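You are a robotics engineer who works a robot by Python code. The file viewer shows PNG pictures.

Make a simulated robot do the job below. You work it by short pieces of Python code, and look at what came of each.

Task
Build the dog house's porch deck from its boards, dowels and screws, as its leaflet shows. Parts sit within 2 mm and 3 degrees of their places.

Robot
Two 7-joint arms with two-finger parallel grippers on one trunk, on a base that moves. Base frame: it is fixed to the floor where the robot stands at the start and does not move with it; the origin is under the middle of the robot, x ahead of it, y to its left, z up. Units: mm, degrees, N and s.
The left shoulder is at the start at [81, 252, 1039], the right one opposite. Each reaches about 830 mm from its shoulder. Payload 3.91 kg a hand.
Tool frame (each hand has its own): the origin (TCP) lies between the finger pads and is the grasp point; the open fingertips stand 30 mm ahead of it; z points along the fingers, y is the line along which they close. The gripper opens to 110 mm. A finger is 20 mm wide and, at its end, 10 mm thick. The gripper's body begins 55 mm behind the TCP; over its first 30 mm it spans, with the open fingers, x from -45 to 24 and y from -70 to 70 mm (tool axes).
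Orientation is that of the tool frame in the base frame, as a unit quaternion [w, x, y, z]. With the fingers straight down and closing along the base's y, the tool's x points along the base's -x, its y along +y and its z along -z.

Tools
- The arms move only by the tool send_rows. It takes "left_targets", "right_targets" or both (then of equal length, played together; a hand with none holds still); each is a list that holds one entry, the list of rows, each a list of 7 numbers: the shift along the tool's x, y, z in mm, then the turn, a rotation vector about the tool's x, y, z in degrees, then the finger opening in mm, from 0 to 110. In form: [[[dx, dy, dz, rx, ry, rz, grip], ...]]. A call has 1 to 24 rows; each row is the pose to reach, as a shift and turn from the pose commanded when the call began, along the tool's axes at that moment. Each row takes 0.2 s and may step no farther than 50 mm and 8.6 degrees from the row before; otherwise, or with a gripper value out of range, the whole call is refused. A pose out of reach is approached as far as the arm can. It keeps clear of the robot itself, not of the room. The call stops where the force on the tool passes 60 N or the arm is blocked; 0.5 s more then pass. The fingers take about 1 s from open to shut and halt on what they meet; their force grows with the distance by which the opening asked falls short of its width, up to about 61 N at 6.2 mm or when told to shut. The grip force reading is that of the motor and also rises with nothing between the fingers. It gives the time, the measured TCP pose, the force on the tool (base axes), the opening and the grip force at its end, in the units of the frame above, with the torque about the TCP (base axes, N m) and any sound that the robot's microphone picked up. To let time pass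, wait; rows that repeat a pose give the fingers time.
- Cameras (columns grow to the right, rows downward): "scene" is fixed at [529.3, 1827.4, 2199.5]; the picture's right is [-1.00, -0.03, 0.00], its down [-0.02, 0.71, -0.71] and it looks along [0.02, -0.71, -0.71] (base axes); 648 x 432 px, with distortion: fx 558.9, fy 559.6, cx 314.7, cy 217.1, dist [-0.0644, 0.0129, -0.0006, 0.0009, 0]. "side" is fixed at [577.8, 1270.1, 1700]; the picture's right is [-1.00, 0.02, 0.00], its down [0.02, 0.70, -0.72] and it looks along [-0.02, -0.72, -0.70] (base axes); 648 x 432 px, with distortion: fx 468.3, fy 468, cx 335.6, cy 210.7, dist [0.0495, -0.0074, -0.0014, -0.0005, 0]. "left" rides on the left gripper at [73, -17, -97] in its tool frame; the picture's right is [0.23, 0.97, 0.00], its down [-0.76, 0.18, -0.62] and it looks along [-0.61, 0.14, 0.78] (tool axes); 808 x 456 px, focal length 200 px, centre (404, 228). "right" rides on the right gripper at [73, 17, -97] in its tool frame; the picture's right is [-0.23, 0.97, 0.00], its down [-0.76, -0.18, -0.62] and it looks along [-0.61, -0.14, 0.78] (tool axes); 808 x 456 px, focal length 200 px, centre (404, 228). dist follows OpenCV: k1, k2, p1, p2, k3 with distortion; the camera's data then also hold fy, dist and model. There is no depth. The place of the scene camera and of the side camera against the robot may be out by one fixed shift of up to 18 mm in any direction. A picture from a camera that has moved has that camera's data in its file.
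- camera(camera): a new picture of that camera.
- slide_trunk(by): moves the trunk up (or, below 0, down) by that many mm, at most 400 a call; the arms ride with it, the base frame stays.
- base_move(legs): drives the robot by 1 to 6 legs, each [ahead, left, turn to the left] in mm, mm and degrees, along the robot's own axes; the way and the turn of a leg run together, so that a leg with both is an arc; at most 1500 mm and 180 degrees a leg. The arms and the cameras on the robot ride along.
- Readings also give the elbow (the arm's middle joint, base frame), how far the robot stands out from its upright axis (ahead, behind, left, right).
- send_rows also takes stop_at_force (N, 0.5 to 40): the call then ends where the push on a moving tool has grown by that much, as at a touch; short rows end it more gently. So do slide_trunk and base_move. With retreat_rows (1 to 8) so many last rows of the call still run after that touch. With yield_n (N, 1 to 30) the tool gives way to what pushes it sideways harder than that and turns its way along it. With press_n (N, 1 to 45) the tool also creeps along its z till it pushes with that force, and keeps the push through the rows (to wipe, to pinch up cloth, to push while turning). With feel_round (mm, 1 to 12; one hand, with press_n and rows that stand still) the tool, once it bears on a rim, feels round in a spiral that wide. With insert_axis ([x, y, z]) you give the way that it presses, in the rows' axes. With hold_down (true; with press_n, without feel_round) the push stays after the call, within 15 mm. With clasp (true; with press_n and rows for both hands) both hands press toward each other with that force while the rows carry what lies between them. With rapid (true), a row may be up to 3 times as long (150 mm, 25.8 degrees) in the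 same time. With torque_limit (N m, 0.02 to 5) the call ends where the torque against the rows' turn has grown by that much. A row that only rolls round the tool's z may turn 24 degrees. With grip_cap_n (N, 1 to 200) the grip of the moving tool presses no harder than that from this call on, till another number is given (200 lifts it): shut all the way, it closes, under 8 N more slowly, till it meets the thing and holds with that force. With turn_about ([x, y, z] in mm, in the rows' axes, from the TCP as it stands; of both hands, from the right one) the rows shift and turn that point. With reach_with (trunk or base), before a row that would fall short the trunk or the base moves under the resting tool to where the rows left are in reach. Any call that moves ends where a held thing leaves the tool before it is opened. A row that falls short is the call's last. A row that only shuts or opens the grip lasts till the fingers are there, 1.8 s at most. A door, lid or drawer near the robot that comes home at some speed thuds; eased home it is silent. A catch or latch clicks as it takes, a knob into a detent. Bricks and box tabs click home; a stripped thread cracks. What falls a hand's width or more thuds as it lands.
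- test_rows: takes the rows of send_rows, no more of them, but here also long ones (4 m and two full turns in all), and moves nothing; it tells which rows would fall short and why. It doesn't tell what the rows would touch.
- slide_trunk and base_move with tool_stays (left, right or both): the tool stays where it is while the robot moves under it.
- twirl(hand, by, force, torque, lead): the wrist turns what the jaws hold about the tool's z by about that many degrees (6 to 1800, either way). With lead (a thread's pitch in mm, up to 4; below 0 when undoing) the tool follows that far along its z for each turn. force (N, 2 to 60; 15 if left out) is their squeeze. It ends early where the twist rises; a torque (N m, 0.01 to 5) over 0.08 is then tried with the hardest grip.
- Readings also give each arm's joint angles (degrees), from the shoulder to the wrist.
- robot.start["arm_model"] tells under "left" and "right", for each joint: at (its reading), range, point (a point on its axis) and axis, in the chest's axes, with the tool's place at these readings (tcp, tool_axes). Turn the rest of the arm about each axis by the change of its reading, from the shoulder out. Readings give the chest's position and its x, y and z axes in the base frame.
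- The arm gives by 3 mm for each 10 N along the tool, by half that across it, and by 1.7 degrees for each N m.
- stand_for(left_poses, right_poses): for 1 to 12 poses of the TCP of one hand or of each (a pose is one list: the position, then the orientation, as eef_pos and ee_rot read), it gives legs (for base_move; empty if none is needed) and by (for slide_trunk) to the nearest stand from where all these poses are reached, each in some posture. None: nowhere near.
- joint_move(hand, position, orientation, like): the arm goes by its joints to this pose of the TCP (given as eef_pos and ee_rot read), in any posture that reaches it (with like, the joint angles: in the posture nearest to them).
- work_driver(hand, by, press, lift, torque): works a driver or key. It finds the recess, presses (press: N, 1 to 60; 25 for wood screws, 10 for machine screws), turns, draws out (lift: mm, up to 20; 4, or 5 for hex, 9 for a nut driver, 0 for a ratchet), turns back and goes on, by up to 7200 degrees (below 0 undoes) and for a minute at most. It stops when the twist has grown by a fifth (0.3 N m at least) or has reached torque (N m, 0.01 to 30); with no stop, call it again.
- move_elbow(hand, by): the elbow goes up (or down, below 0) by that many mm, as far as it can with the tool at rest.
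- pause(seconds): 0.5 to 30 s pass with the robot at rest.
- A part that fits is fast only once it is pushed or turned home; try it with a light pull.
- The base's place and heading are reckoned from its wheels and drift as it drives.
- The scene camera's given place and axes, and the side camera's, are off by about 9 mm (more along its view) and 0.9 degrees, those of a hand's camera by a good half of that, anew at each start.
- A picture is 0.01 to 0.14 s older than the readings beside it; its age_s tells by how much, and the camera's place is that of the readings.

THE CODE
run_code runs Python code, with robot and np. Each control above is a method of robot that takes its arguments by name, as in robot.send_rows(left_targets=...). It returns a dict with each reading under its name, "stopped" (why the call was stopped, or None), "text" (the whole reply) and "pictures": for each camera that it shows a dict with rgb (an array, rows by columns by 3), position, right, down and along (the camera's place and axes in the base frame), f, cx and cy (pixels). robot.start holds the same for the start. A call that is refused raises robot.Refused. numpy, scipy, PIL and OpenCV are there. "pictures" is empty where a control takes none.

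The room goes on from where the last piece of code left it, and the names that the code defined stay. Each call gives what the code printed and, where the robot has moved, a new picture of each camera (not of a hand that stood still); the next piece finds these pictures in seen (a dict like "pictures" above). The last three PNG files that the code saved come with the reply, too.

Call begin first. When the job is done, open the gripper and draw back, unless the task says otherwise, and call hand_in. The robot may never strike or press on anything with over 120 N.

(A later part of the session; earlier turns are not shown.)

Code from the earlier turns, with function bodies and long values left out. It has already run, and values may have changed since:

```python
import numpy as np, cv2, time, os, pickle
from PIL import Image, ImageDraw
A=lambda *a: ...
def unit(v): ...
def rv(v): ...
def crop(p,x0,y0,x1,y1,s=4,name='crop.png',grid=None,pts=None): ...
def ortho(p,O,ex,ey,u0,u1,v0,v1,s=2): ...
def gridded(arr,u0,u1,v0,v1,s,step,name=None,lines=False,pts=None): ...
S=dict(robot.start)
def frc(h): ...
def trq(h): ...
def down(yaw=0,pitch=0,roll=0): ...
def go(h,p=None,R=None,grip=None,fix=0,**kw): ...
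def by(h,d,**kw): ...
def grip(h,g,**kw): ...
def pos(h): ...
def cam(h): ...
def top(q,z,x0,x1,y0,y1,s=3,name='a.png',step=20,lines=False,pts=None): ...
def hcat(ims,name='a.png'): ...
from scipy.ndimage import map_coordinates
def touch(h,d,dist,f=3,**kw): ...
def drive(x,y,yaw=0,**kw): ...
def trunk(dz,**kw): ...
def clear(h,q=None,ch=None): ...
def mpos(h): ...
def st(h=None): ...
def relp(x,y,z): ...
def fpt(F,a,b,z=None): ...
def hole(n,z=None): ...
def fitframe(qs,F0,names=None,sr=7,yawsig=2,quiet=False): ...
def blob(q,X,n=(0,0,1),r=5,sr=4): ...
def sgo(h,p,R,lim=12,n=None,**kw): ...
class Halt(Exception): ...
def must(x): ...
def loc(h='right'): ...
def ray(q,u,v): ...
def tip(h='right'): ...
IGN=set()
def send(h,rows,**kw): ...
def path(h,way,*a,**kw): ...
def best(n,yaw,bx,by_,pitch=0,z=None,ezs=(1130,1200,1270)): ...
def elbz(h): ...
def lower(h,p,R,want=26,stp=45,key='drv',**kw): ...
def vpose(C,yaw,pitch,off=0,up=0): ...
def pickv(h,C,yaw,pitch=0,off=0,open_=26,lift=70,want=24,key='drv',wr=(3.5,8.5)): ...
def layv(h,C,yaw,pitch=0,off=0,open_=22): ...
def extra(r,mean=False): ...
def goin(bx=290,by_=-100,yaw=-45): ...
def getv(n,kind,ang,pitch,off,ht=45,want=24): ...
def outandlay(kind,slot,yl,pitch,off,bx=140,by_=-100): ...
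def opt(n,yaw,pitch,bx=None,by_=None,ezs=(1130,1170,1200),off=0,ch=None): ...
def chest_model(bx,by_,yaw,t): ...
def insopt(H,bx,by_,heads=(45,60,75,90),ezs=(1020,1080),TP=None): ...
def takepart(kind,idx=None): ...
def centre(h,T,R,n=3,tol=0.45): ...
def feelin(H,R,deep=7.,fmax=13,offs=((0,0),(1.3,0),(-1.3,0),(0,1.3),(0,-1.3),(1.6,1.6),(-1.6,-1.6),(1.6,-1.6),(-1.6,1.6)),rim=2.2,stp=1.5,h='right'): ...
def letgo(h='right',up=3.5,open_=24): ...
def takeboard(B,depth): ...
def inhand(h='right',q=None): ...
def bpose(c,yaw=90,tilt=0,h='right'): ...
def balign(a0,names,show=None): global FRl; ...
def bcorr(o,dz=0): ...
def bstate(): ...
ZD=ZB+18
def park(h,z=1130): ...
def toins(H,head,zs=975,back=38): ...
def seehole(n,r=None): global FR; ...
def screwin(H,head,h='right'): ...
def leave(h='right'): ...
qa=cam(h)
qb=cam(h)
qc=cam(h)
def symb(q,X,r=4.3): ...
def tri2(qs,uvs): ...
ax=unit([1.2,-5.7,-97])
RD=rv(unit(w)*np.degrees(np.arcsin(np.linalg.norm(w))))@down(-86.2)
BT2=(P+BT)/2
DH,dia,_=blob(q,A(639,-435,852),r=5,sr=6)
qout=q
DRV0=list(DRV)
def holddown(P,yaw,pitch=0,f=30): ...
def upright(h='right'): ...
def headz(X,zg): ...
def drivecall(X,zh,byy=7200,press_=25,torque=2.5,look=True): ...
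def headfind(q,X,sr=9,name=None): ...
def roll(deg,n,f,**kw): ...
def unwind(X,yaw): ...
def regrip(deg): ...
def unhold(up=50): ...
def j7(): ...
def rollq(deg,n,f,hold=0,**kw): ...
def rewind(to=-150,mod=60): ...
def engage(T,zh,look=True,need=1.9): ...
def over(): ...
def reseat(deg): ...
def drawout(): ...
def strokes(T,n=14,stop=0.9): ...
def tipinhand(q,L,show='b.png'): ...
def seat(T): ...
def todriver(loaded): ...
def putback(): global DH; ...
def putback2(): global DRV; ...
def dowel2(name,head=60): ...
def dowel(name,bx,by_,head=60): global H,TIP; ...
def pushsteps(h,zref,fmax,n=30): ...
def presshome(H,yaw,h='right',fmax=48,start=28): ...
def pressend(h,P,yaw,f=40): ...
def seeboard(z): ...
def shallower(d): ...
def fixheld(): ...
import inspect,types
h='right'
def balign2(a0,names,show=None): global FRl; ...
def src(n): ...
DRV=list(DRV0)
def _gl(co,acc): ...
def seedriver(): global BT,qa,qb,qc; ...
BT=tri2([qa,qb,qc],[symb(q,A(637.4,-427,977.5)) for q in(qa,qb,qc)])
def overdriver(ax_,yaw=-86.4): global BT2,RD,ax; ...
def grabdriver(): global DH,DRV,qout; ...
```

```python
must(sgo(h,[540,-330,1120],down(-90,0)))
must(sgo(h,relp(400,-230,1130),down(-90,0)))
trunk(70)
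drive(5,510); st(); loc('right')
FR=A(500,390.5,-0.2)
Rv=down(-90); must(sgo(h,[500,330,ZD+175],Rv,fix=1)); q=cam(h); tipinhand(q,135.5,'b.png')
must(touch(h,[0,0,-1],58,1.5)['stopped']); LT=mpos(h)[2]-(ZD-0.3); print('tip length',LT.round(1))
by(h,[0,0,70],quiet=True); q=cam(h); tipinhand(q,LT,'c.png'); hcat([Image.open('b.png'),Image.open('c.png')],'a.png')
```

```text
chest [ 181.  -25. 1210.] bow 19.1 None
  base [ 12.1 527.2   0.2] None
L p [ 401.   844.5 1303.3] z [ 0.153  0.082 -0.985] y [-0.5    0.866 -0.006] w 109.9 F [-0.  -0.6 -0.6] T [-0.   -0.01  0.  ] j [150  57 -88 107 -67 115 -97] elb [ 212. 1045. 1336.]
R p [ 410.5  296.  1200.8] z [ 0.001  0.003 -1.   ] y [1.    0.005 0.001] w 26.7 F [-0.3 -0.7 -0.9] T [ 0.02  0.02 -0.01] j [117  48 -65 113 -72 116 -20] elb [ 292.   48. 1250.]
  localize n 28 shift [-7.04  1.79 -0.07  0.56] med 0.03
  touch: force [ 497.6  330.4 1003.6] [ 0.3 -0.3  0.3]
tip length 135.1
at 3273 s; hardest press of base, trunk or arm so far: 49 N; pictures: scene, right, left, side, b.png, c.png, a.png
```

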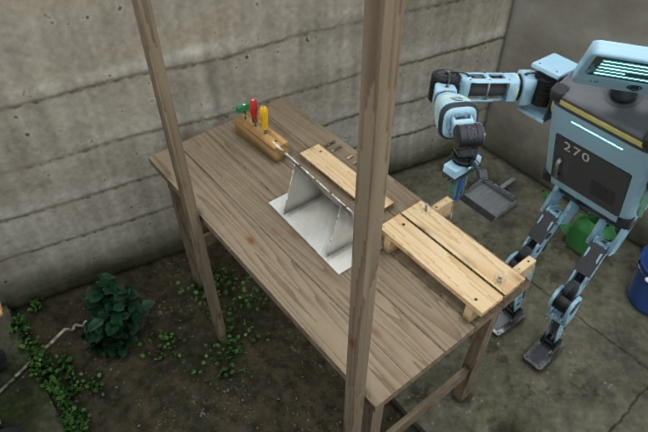

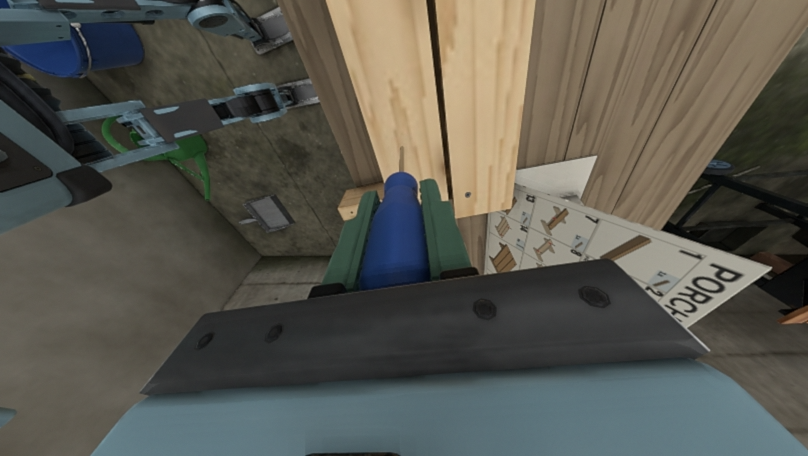

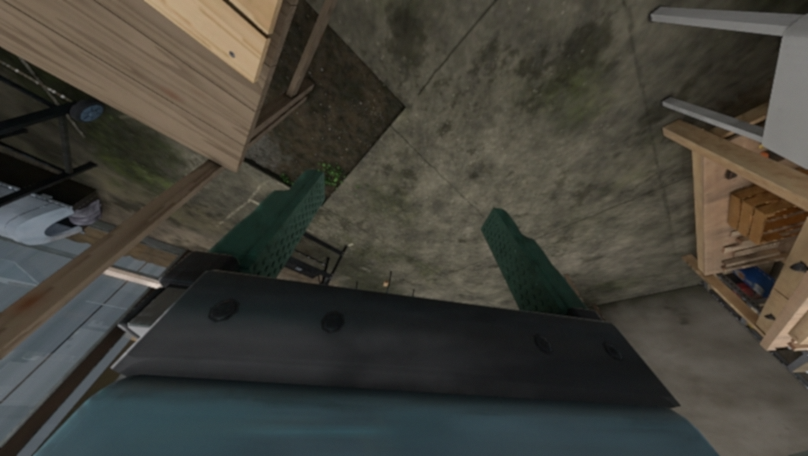

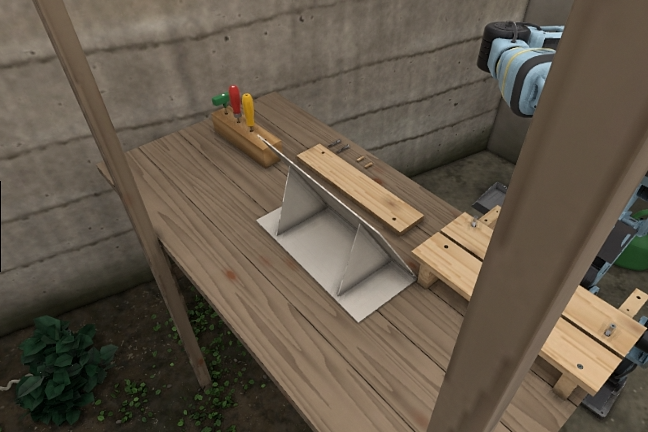

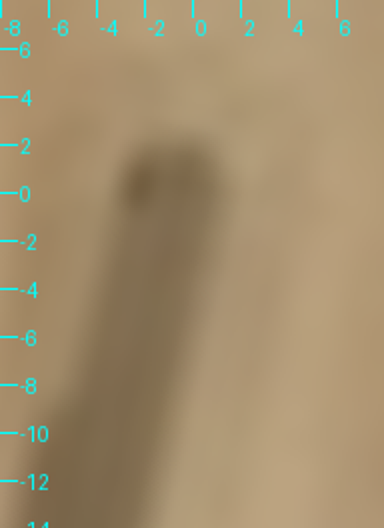

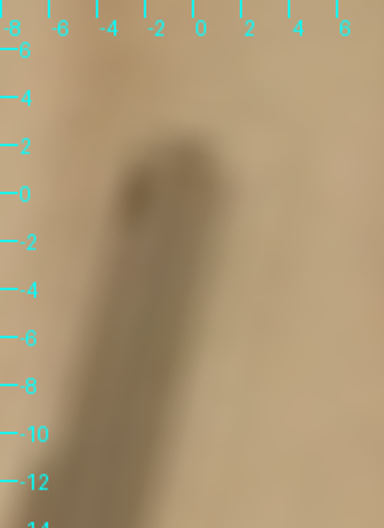

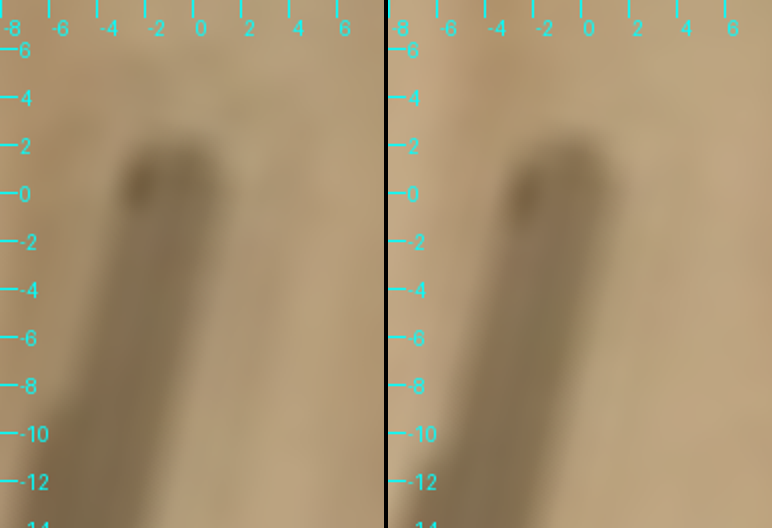

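```python
DT=A(0.2,-0.9,135.1); TIP=DT
must(sgo('left',[420,680,1080],down(60,0))); must(sgo('left',[410,620,980],down(80,0),fix=1)); ql=cam('left'); FR=fitframe([ql],FR,names=['D3L','S3L'],yawsig=0.3)
must(sgo('left',[390,600,950],down(120,-25)))
holddown(fpt(FR,-104,176),120,-25); st('left')
HS=hole('S2R',ZD+28); must(sgo(h,HS+[0,0,36]-Rv@DT,Rv,fix=1,hold=3)); q=cam(h); P,P2,img=headfind(q,HS,name='a.png'); st(h)
```

```text
frame [500.94 393.74  -0.19] D3L(0.1,-0.0) S3L(-0.1,0.0)
  touch: force [394.7 574.  881.3] [ 0.9 -0.1  0. ]
  hold  [-2.2  4.3 29.3] [394.6 573.7 881. ]
L p [394.6 573.7 881. ] z [ 0.222 -0.368 -0.903] y [-0.866 -0.499 -0.01 ] w 0.1 F [-2.2  4.3 29.3] T [ 0.06 -0.01  0.03] j [  99   32 -109  120 -127   54   40] elb [ 336.  934. 1145.]
  head ring [475.6 216.  896.8] recess [475.4 215.  896.8] score 0.92
R p [ 478.   217.8 1067.3] z [ 0.002  0.    -1.   ] y [1.    0.004 0.002] w 26.7 F [-0.2 -0.4 -0.9] T [0.01 0.02 0.02] j [110  57 -83 104 -87  98 -43] elb [ 249.   15. 1213.]
at 3291 s; hardest press of base, trunk or arm so far: 49 N; pictures: scene, right, left, side, a.png
```

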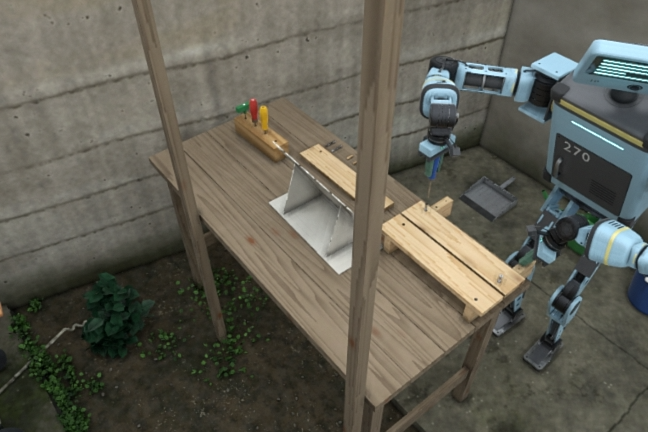

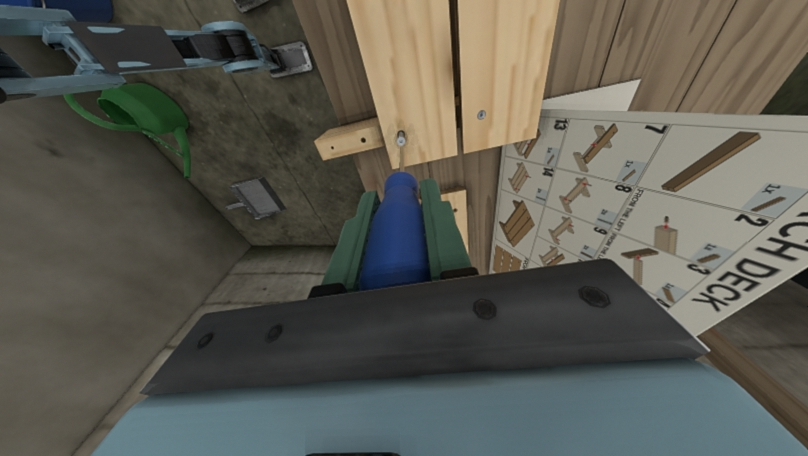

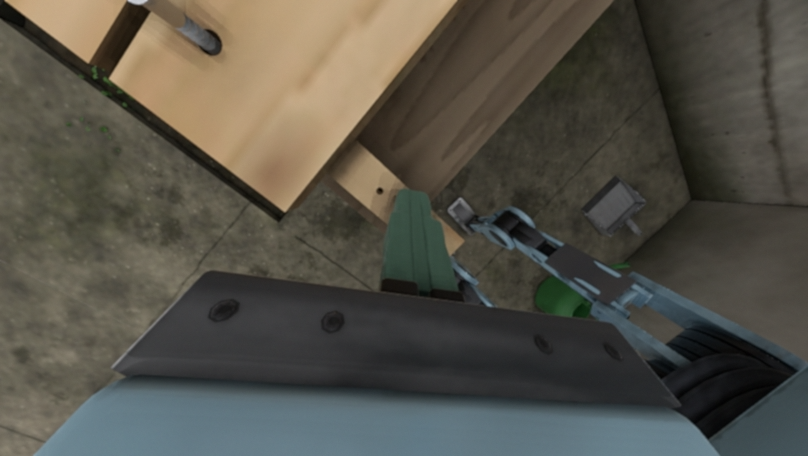

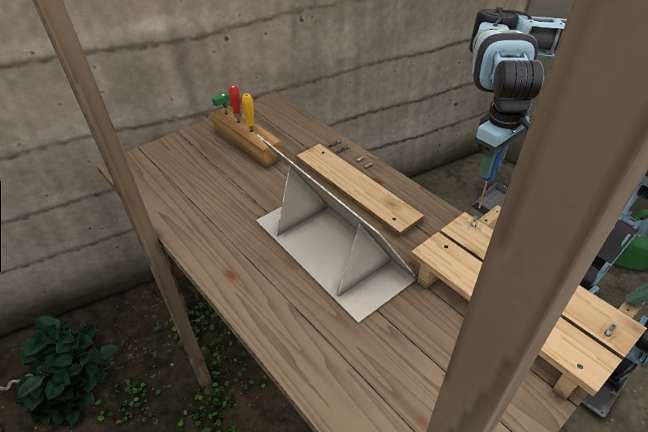

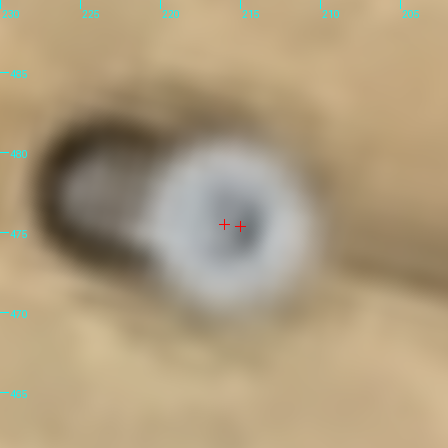

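```python
import time
rewind(-150,0); zh=ZD-0.3+28.2
T=engage((P+P2)/2,zh); print(j7()); T=strokes(T,4,stop=1.4)
```

```text
head ring [475.7 216.1 896.7] recess [476.  216.1 896.7] score 0.93
  engaged try0 3.0 off [0.2 1.2]
-149.9
  stroke 0 25.4/0.21 22.5/0.23 23.1/0.28 w 26.7 F [-0.  0. 20.] L [-0.  2. 29.] 05:29
  head ring [475.5 217.  894.5] recess [475.8 216.9 894.5] score 0.95
  head ring [475.8 216.4 894.5] recess [476.2 216.4 894.5] score 0.95
  engaged try0 -0.1 -0.3/0.01 -0.2/0.03 -0.3/0.01 try1 0.1 -0.3/0.07 -0.3/0.04 0.4/0.02 try2 0.2 -1.3/0.01 -1.3/0.02 1.0/0.02 try3 -0.2 -0.2/0.02 0.9/-0.16 2.8/0.10 off [-0.7 -0.4]
  stroke 1 20.7/0.28 21.1/0.17 w 26.7 F [-0. -1. 21.] L [-0. -0. 29.] 05:34
  head ring [476.7 216.9 892.2] recess [477.1 216.8 892.2] score 0.95
  head ring [475.8 217.3 892.2] recess [476.2 217.1 892.2] score 0.94
  engaged try0 0.1 0.3/0.00 0.3/-0.02 0.3/0.06 try1 1.8 2.0/0.29 off [-1.4 -0.5]
  stroke 2 20.2/0.27 19.7/0.41 18.1/0.40 w 26.7 F [-2. -2. 21.] L [ 1. -1. 30.] 05:37
  head ring [475.4 216.9 890. ] recess [475.7 216.8 890. ] score 0.95
  engaged try0 2.1 off [-0.4 -0.5]
  stroke 3 17.3/0.27 16.5/0.47 14.3/0.35 w 26.7 F [-0. -2. 20.] L [ 0. -1. 28.] 05:39
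  head ring [475.3 217.  885.6] recess [475.6 217.  885.6] score 0.95
  head ring [477.4 216.8 885.6] recess [478.  216.8 885.6] score 0.95
  engaged try0 -1.9 -1.6/-0.02 -1.4/0.04 -1.7/0.00 try1 -1.9 -0.9/0.03 -0.9/0.03 -1.6/-0.02 try2 -1.4 -2.1/-0.02 -1.9/0.02 -1.8/0.02 try3 1.7 1.8/0.48 pushed 1.9 off [-1.9 -0.2]
at 3453 s; hardest press of base, trunk or arm so far: 49 N; pictures: scene, right, side, a.png
```

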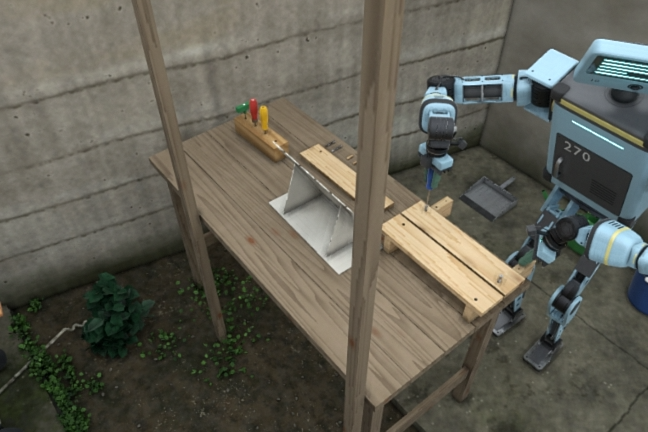

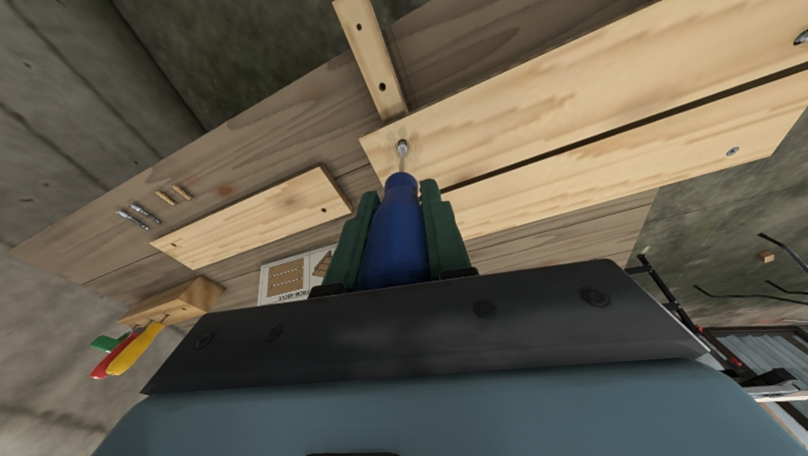

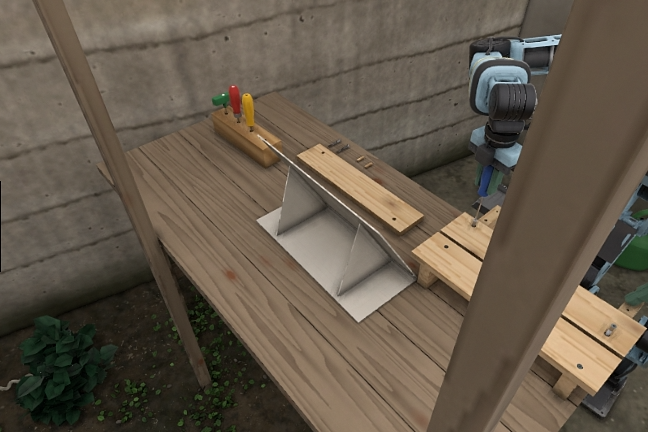

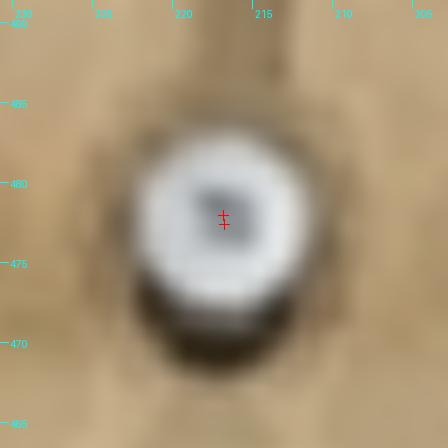

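```python
while j7()<146: rollq(min(120,158-j7()),6,22); print(over().round(1),trq(h).round(2),frc(h).round(1),(tip()-T)[:2].round(1))
zh=drawout(); by(h,[0,0,30],quiet=True); rewind(); print(zh-ZD,j7())
R=upright(); go(h,A(T[0]+20,T[1]+70,ZD+70)-R@DT,R,quiet=True,hold=1); q=cam(h); tipinhand(q,135.1,'b.png')
go(h,A(T[0]+20,T[1]+70,ZD+8)-R@DT,R,quiet=True,fix=1,hold=1); must(touch(h,[0,0,-1],14,1.5)['stopped']); LT=mpos(h)[2]-(ZD-0.3); print('tip length',LT.round(1),(pos(h)[2]-ZD+0.3).round(1))
by(h,[0,0,60],quiet=True); q=cam(h); tipinhand(q,LT,'c.png'); hcat([Image.open('b.png'),Image.open('c.png')],'a.png')
```

```text
15.0 [-0.28  0.31  0.53] [-2.4 -1.8 20.6] [-2.5  0.5]
14.0 [-0.03  0.33  0.56] [-2.8 -0.1 19.7] [-1.2  0.4]
12.6 [-0.16  0.33  0.55] [-3.  -0.5 20.9] [-1.3 -2. ]
15.406411675259392 -140.4
  touch: force [ 498.7  287.2 1003.4] [ 1.1  0.4 -0.5]
tip length 134.9 134.9
at 3471 s; hardest press of base, trunk or arm so far: 49 N; pictures: scene, right, side, b.png, c.png, a.png
```

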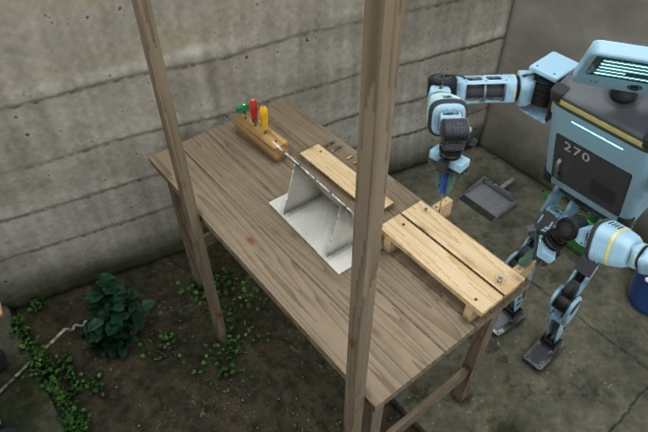

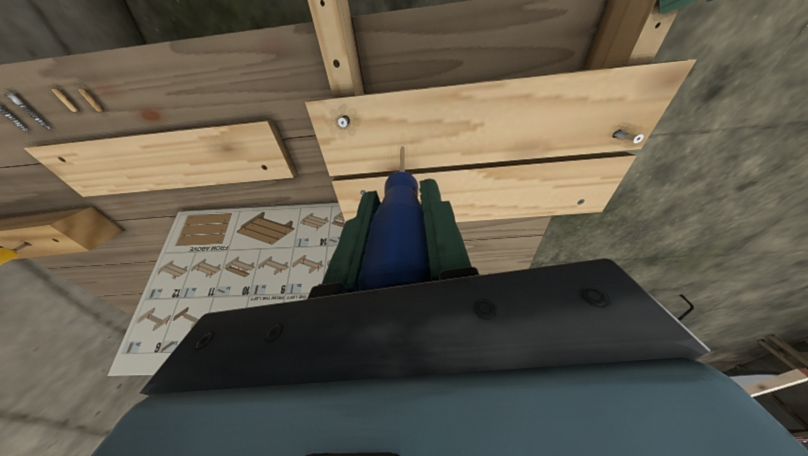

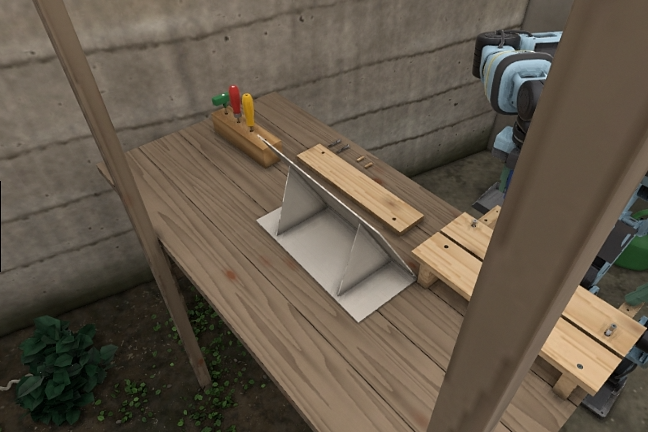

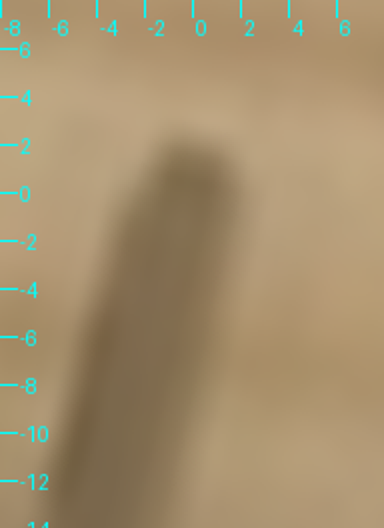

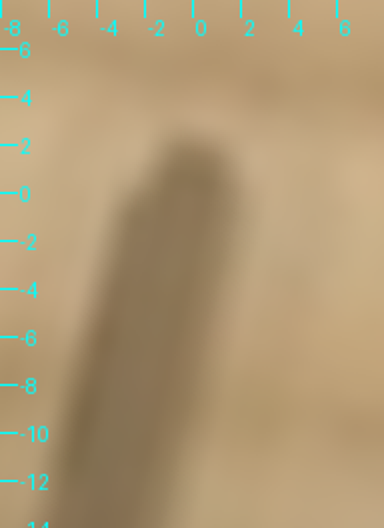

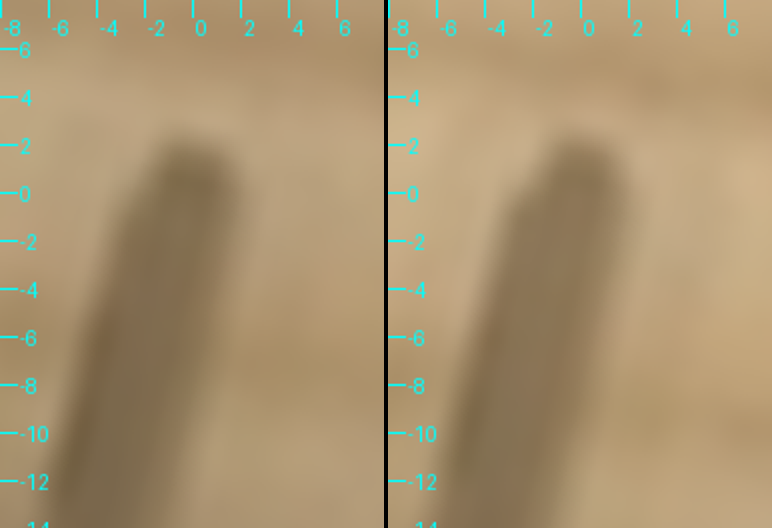

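```python
DT=A(-0.4,-0.5,134.9); TIP=DT; T=A(475.8,216.8,0)
go(h,A(T[0],T[1],ZD+65)-R@DT,R,quiet=True)
T=engage(T,zh); T=strokes(T,4,stop=1.4)
```

```text
head ring [477.1 216.9 884.2] recess [477.5 216.8 884.2] score 0.95
  engaged try0 2.6 off [ 1.1 -0.1]
  stroke 0 12.8/0.56 11.8/0.58 11.0/0.62 w 26.7 F [-1. -1. 21.] L [ 0.  0. 29.] 05:46
  off by [ 1.5 -3.4 -1.2] 0.3
  head ring [477.2 216.8 881.3] recess [477.1 216.5 881.3] score 0.96
  head ring [476.4 217.6 881.3] recess [476.6 217.7 881.3] score 0.96
  engaged try0 1.1 1.3/0.36 pushed 1.3 try1 -1.9 -1.9/-0.01 -1.0/0.01 -1.7/0.03 try2 -0.2 1.7/0.39 pushed 1.8 off [ 1.1 -0.7]
  stroke 1 10.8/0.67 8.7/0.70 9.0/0.72 w 26.6 F [-4. -1. 19.] L [ 1. -1. 29.] 05:50
  head ring [476.7 217.6 880.4] recess [477.  217.3 880.4] score 0.96
  engaged try0 3.9 off [ 1.3 -0.2]
  stroke 2 7.6/0.76 6.2/0.77 6.7/0.77 w 26.8 F [-3.  0. 20.] L [ 3. -1. 29.] 05:51
  head ring [475.7 216.5 877.6] recess [476.  217.  877.6] score 0.96
  head ring [476.4 216.5 877.6] recess [476.5 216.7 877.6] score 0.96
  engaged try0 -0.6 -0.3/0.04 -0.6/0.02 -0.6/0.04 try1 0.1 0.0/0.04 -0.1/-0.02 -0.4/-0.01 try2 2.1 off [2.  0.4]
  stroke 3 5.3/0.83 3.9/0.69 3.2/0.84 w 26.8 F [-4. -1. 21.] L [ 2. -1. 29.] 05:55
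  head ring [476.5 216.  875.2] recess [476.8 216.1 875.2] score 0.96
  engaged try0 -0.6 -0.1/0.02 0.4/0.00 3.4/0.88 off [-0.2 -1.2]
at 3598 s; hardest press of base, trunk or arm so far: 49 N; pictures: scene, right, side, a.png
```

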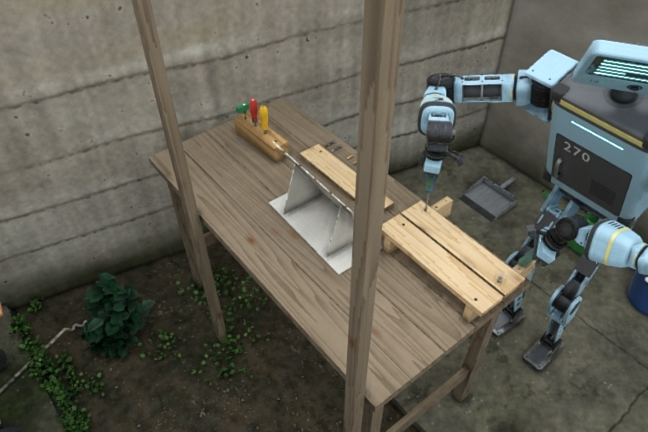

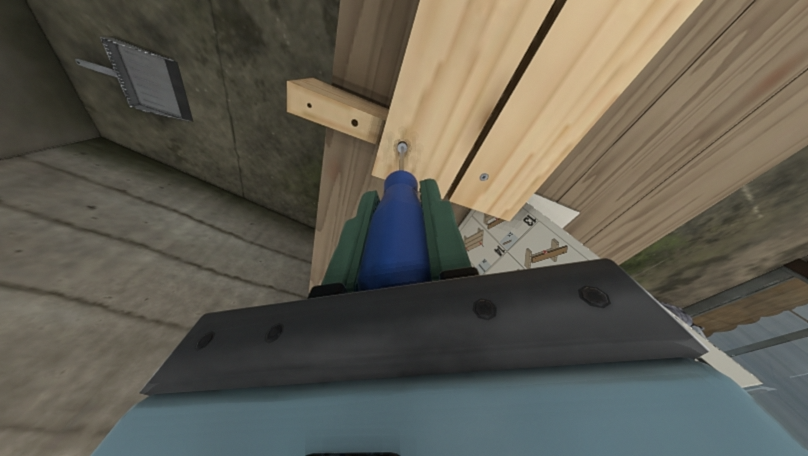

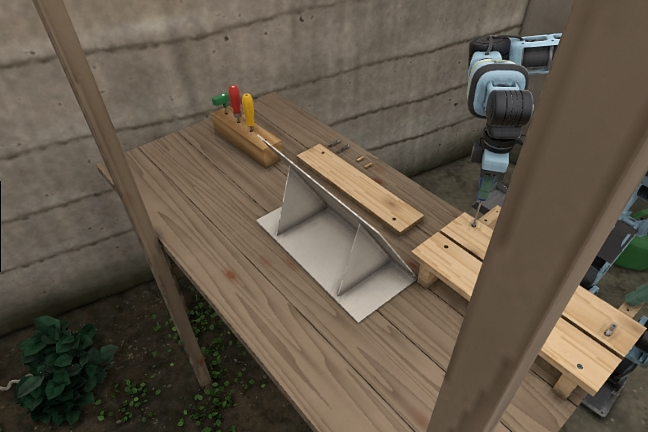

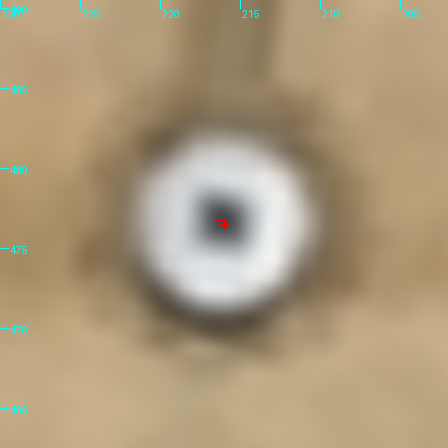

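```python
def headtool(q,gap,name=None):
    "head's outline in the tool frame, 'gap' beyond the tip; fit to the rim away from the shaft"
    L=DT[2]+gap; sc=10; Rr=11; im=ortho(q,q['tp']+q['tR']@A(0,0,L),q['tR'][:,1],q['tR'][:,0],-Rr,Rr,-Rr,Rr,sc).astype(np.float32)
    f_=cv2.GaussianBlur(im[...,2]-0.62*im[...,0],(0,0),2.5); th=np.radians(np.arange(-135,136,7.5)); c=A(DT[0],DT[1]); best=None
    smp=lambda X,Y: map_coordinates(f_,[(Rr-X)*sc,(Y+Rr)*sc],order=1,mode='nearest')
    g=np.arange(-3.5,3.51,0.1); X,Y=np.meshgrid(c[0]+g,c[1]+g,indexing='ij')
    ring=lambda r_: smp(X[...,None]+r_*np.cos(th),Y[...,None]+r_*np.sin(th))
    sco=np.sqrt(np.clip(ring(4.2)-ring(5.8),0,None)).mean(-1); i=np.unravel_index(sco.argmax(),sco.shape); o_=A(X[i],Y[i])
    if name:
        I=gridded(im.astype(np.uint8),-Rr,Rr,-Rr,Rr,sc,2,None,False).resize((660,660),Image.BICUBIC); d=ImageDraw.Draw(I); u,v=(o_[1]+Rr)*30,(Rr-o_[0])*30; d.ellipse([u-150,v-150,u+150,v+150],outline=(255,0,0)); I.save(name)
    return o_,float(sco.max())
print(headtool(cam(h),-3,'a.png'))
DT=A(0.3,-0.4,134.9); TIP=DT
T=strokes(T,1,stop=1.4); print(headtool(cam(h),-3,'b.png'))
```

```text
(array([ 1.2, -0.1]), 6.0064592361450195)
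  stroke 0 2.2/0.67 1.0/0.94 w 26.7 F [-3. -0. 20.] L [ 1.  2. 30.] 05:57
  head ring [476.8 217.  873.2] recess [476.7 216.8 873.2] score 0.95
  engaged try0 3.0 off [-0.1 -0.2]
(array([ 0.7, -0.2]), 6.23207426071167)
at 3615 s; hardest press of base, trunk or arm so far: 49 N; pictures: scene, right, side, a.png, b.png
```

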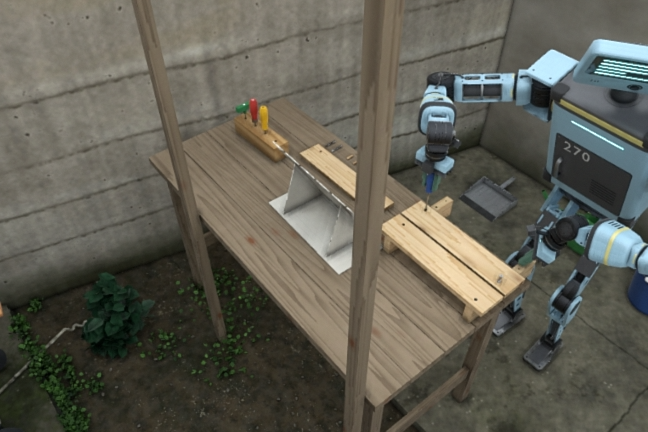

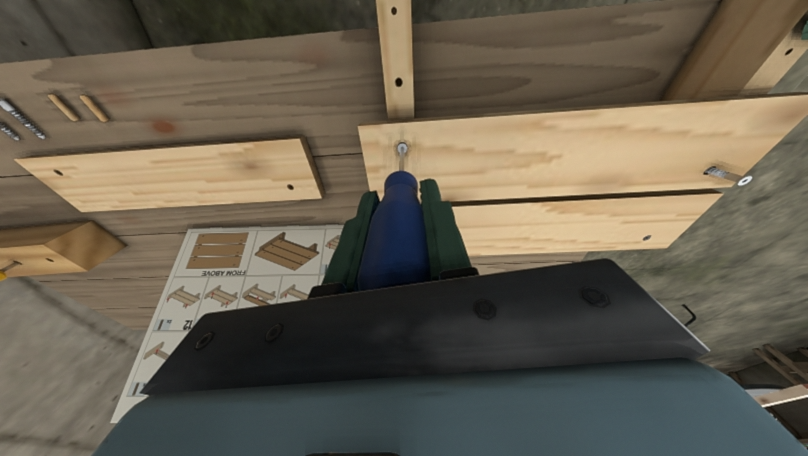

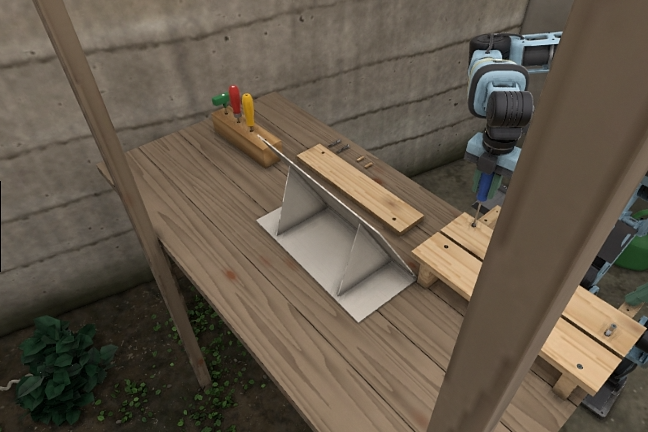

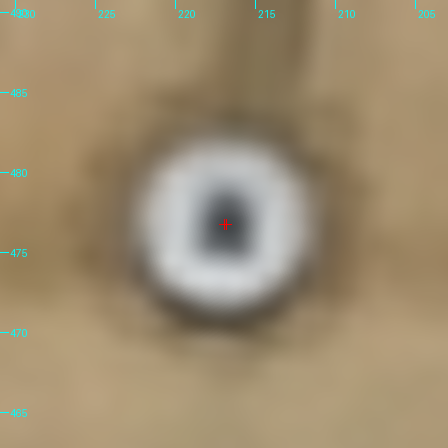

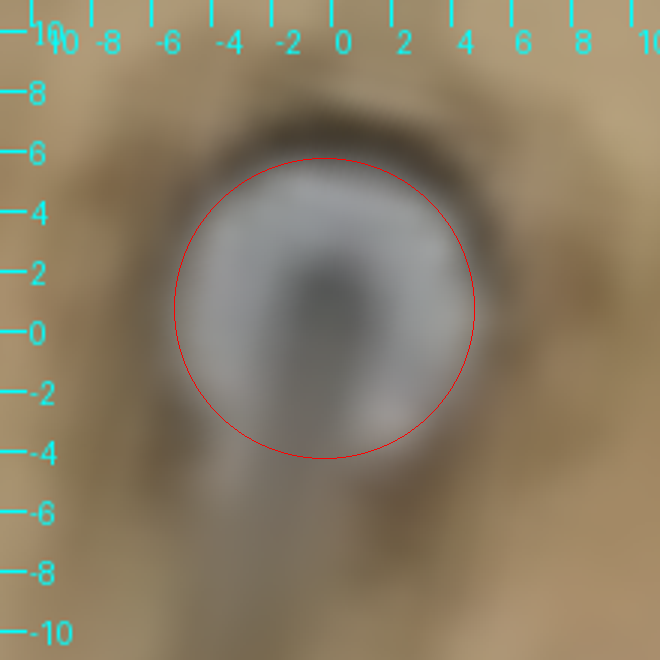

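```python
HO=A(0.7,-0.2)
def engage(T,zh,look=True,need=1.9):
    R=upright(); T=A(T[0],T[1],zh); log=[]
    for att,o_ in enumerate(((0,0),(0,0),(0.9,0),(-0.9,0),(0,0.9),(0,-0.9))):
        if att==0 and look=='far':
            go(h,T+[0,0,34]-R@DT,R,fix=1,quiet=True,hold=1); P,P2,_=headfind(cam(h),T,sr=6); T=(P+P2)/2 if np.linalg.norm(P-P2)<1.2 else P
        go(h,T+[0,0,2.5]-R@DT,R,step=10,fix=1,quiet=True,hold=1)
        for i in range(4):
            q=cam(h); gap=float(np.clip((tip()[2]+(q['tp']+q['tR']@DT)[2])/2-zh,1.2,4.5)); c_,sc=headtool(q,gap,'a.png'); e=c_-HO-A(o_); log.append('[%.1f %.1f s%.1f]'%(*e,sc))
            if sc<3.5: print('  head not seen',log); raise Halt()
            if np.linalg.norm(e)<0.65 or i==3: break
            dv=R@A(e[0],e[1],0)*0.8; go(h,pos(h)+dv,R,quiet=True,hold=2)
        rollq(0,5,5); d=zh-tip()[2]; log.append('try%d %.1f'%(att,d)); turned=0
        while d<need and turned<66 and abs(trq(h)[2])<0.35:
            rollq(22,5,6); turned+=22; d=zh-tip()[2]; log.append('%.1f/%.2f'%(d,trq(h)[2]))
        tq=abs(trq(h)[2])
        if d<need and tq>=0.35: rollq(-3,4,14); d=zh-tip()[2]; log.append('pushed %.1f'%d)
        if d>=need-0.3 or (tq>=0.35 and d>1.0):
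            Tn=tip(); print('  engaged',' '.join(log),'off',(Tn-T)[:2].round(1)); T[:2]=(T[:2]*2+Tn[:2])/3; return T
        rollq(0,3,1); by(h,[0,0,max(0,d)+3],quiet=True)
        if turned: rollq(-turned,4,0)
    print('  not engaged',' '.join(log)); raise Halt()
T=strokes(T,3,stop=1.4); T=seat(T)
R=upright(); go(h,A(T[0],T[1],ZD+40)-R@DT,R,fix=1,quiet=True,hold=2); q=cam(h); P,P2,img=headfind(q,A(T[0],T[1],ZD),name='a.png')
```

```text
stroke 0 1.0/0.98 -0.1/1.00 -0.6/0.84 w 26.6 F [-2. -1. 21.] L [ 3. -1. 29.] 05:59
  engaged [0.3 -1.0 s6.0] [-0.9 -0.3 s6.3] [0.0 0.3 s6.0] try0 1.9 off [-0.9  0.2]
  stroke 1 -1.0/1.03 -1.9/0.90 w 26.7 F [-3.  0. 21.] L [ 2. -0. 30.] 06:00
  head not seen ['[-1.7 0.3 s3.4]']
Traceback (most recent call last):
  File "code232", line 23, in <module>
    T=strokes(T,3,stop=1.4); T=seat(T)
  File "code186", line 18, in strokes
    zh=drawout(); rewind(); T=engage(T,zh)
                              ~~~~~~^^^^^^
  File "code232", line 10, in engage
    if sc<3.5: print('  head not seen',log); raise Halt()
                                             ^^^^^^^^^^^^
Halt
at 3641 s; hardest press of base, trunk or arm so far: 49 N; pictures: scene, right, side, a.png
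```

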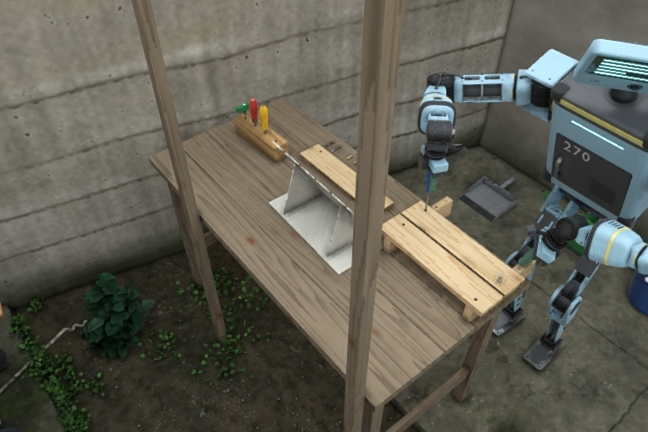

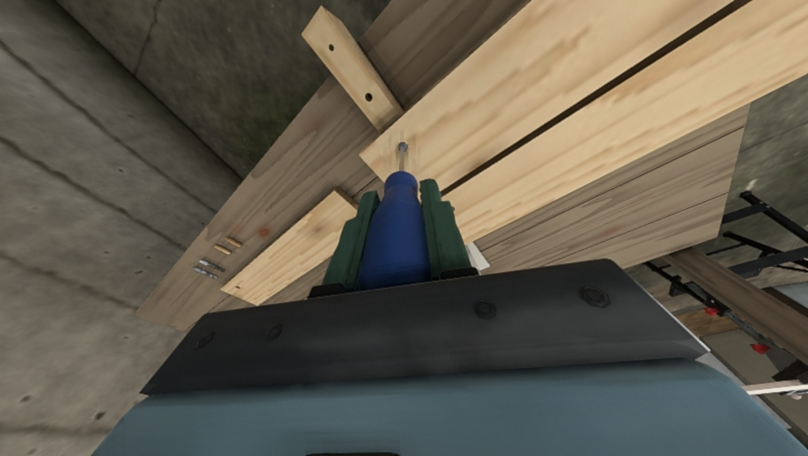

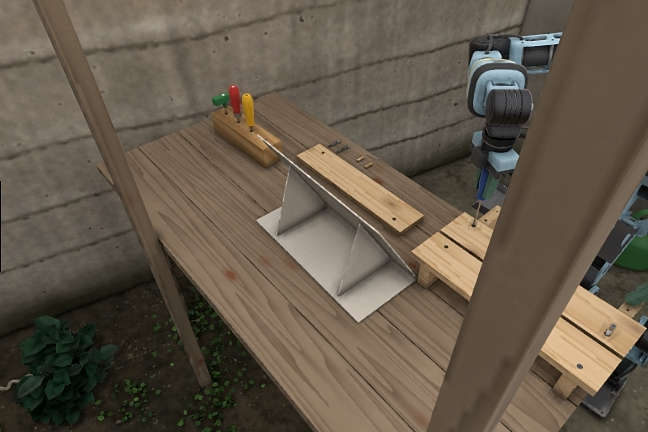

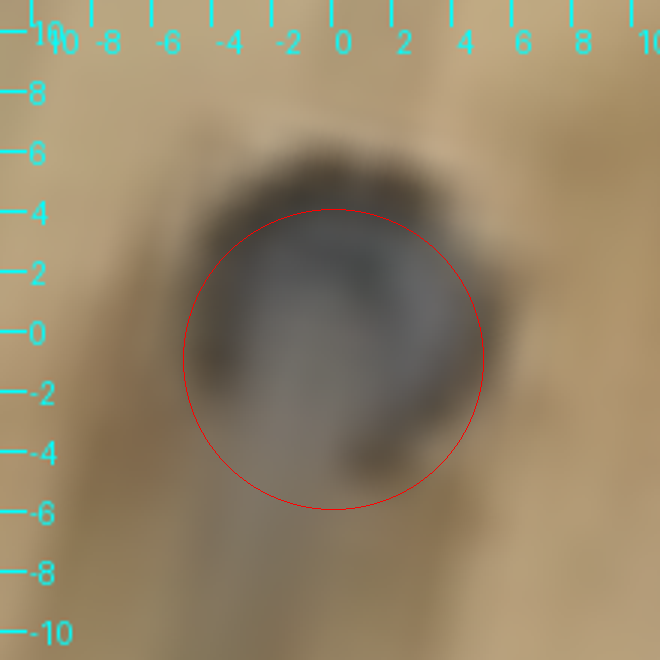

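```python
def headtool(q,gap,name=None):
    "head's outline in the tool frame, 'gap' beyond the tip; fit to the rim away from the shaft"
    L=DT[2]+gap; sc=10; Rr=11; im=ortho(q,q['tp']+q['tR']@A(0,0,L),q['tR'][:,1],q['tR'][:,0],-Rr,Rr,-Rr,Rr,sc).astype(np.float32)
    th=np.radians(np.arange(-135,136,7.5)); c=A(DT[0],DT[1]); g=np.arange(-3.5,3.51,0.1); X,Y=np.meshgrid(c[0]+g,c[1]+g,indexing='ij'); res=[]
    for f_ in (im[...,2]-0.62*im[...,0],(im[...,2]-im[...,0])*0.75):
        f_=cv2.GaussianBlur(f_,(0,0),2.5); ring=lambda r_: map_coordinates(f_,[(Rr-X[...,None]-r_*np.cos(th))*sc,(Y[...,None]+r_*np.sin(th)+Rr)*sc],order=1,mode='nearest')
        sco=np.sqrt(np.clip(ring(4.2)-ring(5.8),0,None)).mean(-1); i=np.unravel_index(sco.argmax(),sco.shape); res.append((A(X[i],Y[i]),float(sco.max())))
    o_,sm=res[0] if res[0][1]>4.8 else res[1]
    if name:
        I=gridded(im.astype(np.uint8),-Rr,Rr,-Rr,Rr,sc,2,None,False).resize((660,660),Image.BICUBIC); d=ImageDraw.Draw(I); u,v=(o_[1]+Rr)*30,(Rr-o_[0])*30; d.ellipse([u-150,v-150,u+150,v+150],outline=(255,0,0)); I.save(name)
    return o_,sm
print(headtool(cam(h),2.5,'b.png'))
_e=inspect.getsource(engage).replace("if sc<3.5: print('  head not seen',log); raise Halt()","if sc<3.0: centre(h,T+[o_[0],o_[1],2.2],R,n=2,tol=0.5); break")
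exec(_e); ENGSRC=_e
T=A(476.5,216.6,0); T=engage(T,ZD-0.3+1.2); T=seat(T)
R=upright(); go(h,A(T[0],T[1],ZD+40)-R@DT,R,fix=1,quiet=True,hold=2); q=cam(h); P,P2,img=headfind(q,A(T[0],T[1],ZD),name='a.png')
```

```text
(array([0.3, 0.1]), 4.4092841148376465)
  engaged [0.2 0.2 s4.5] try0 3.8 off [-0.2  0.5]
  seat -2.7/1.06 -2.7/0.82 -2.8/1.06 -3.4/1.06 -3.5/0.97 -3.0/1.03 -3.1/1.06 -3.7/0.95 -3.8/1.10 -2.7/1.06 -4.1/1.01 -4.1/1.15 -3.1/1.16 -3.3/1.64 +3:1.05 w28.5
  seated, tip -3.1 w 26.5
  head ring [475.6 216.1 868.8] recess [475.9 216.2 868.8] score 0.58
at 3666 s; hardest press of base, trunk or arm so far: 49 N; pictures: scene, right, side, b.png, a.png
```

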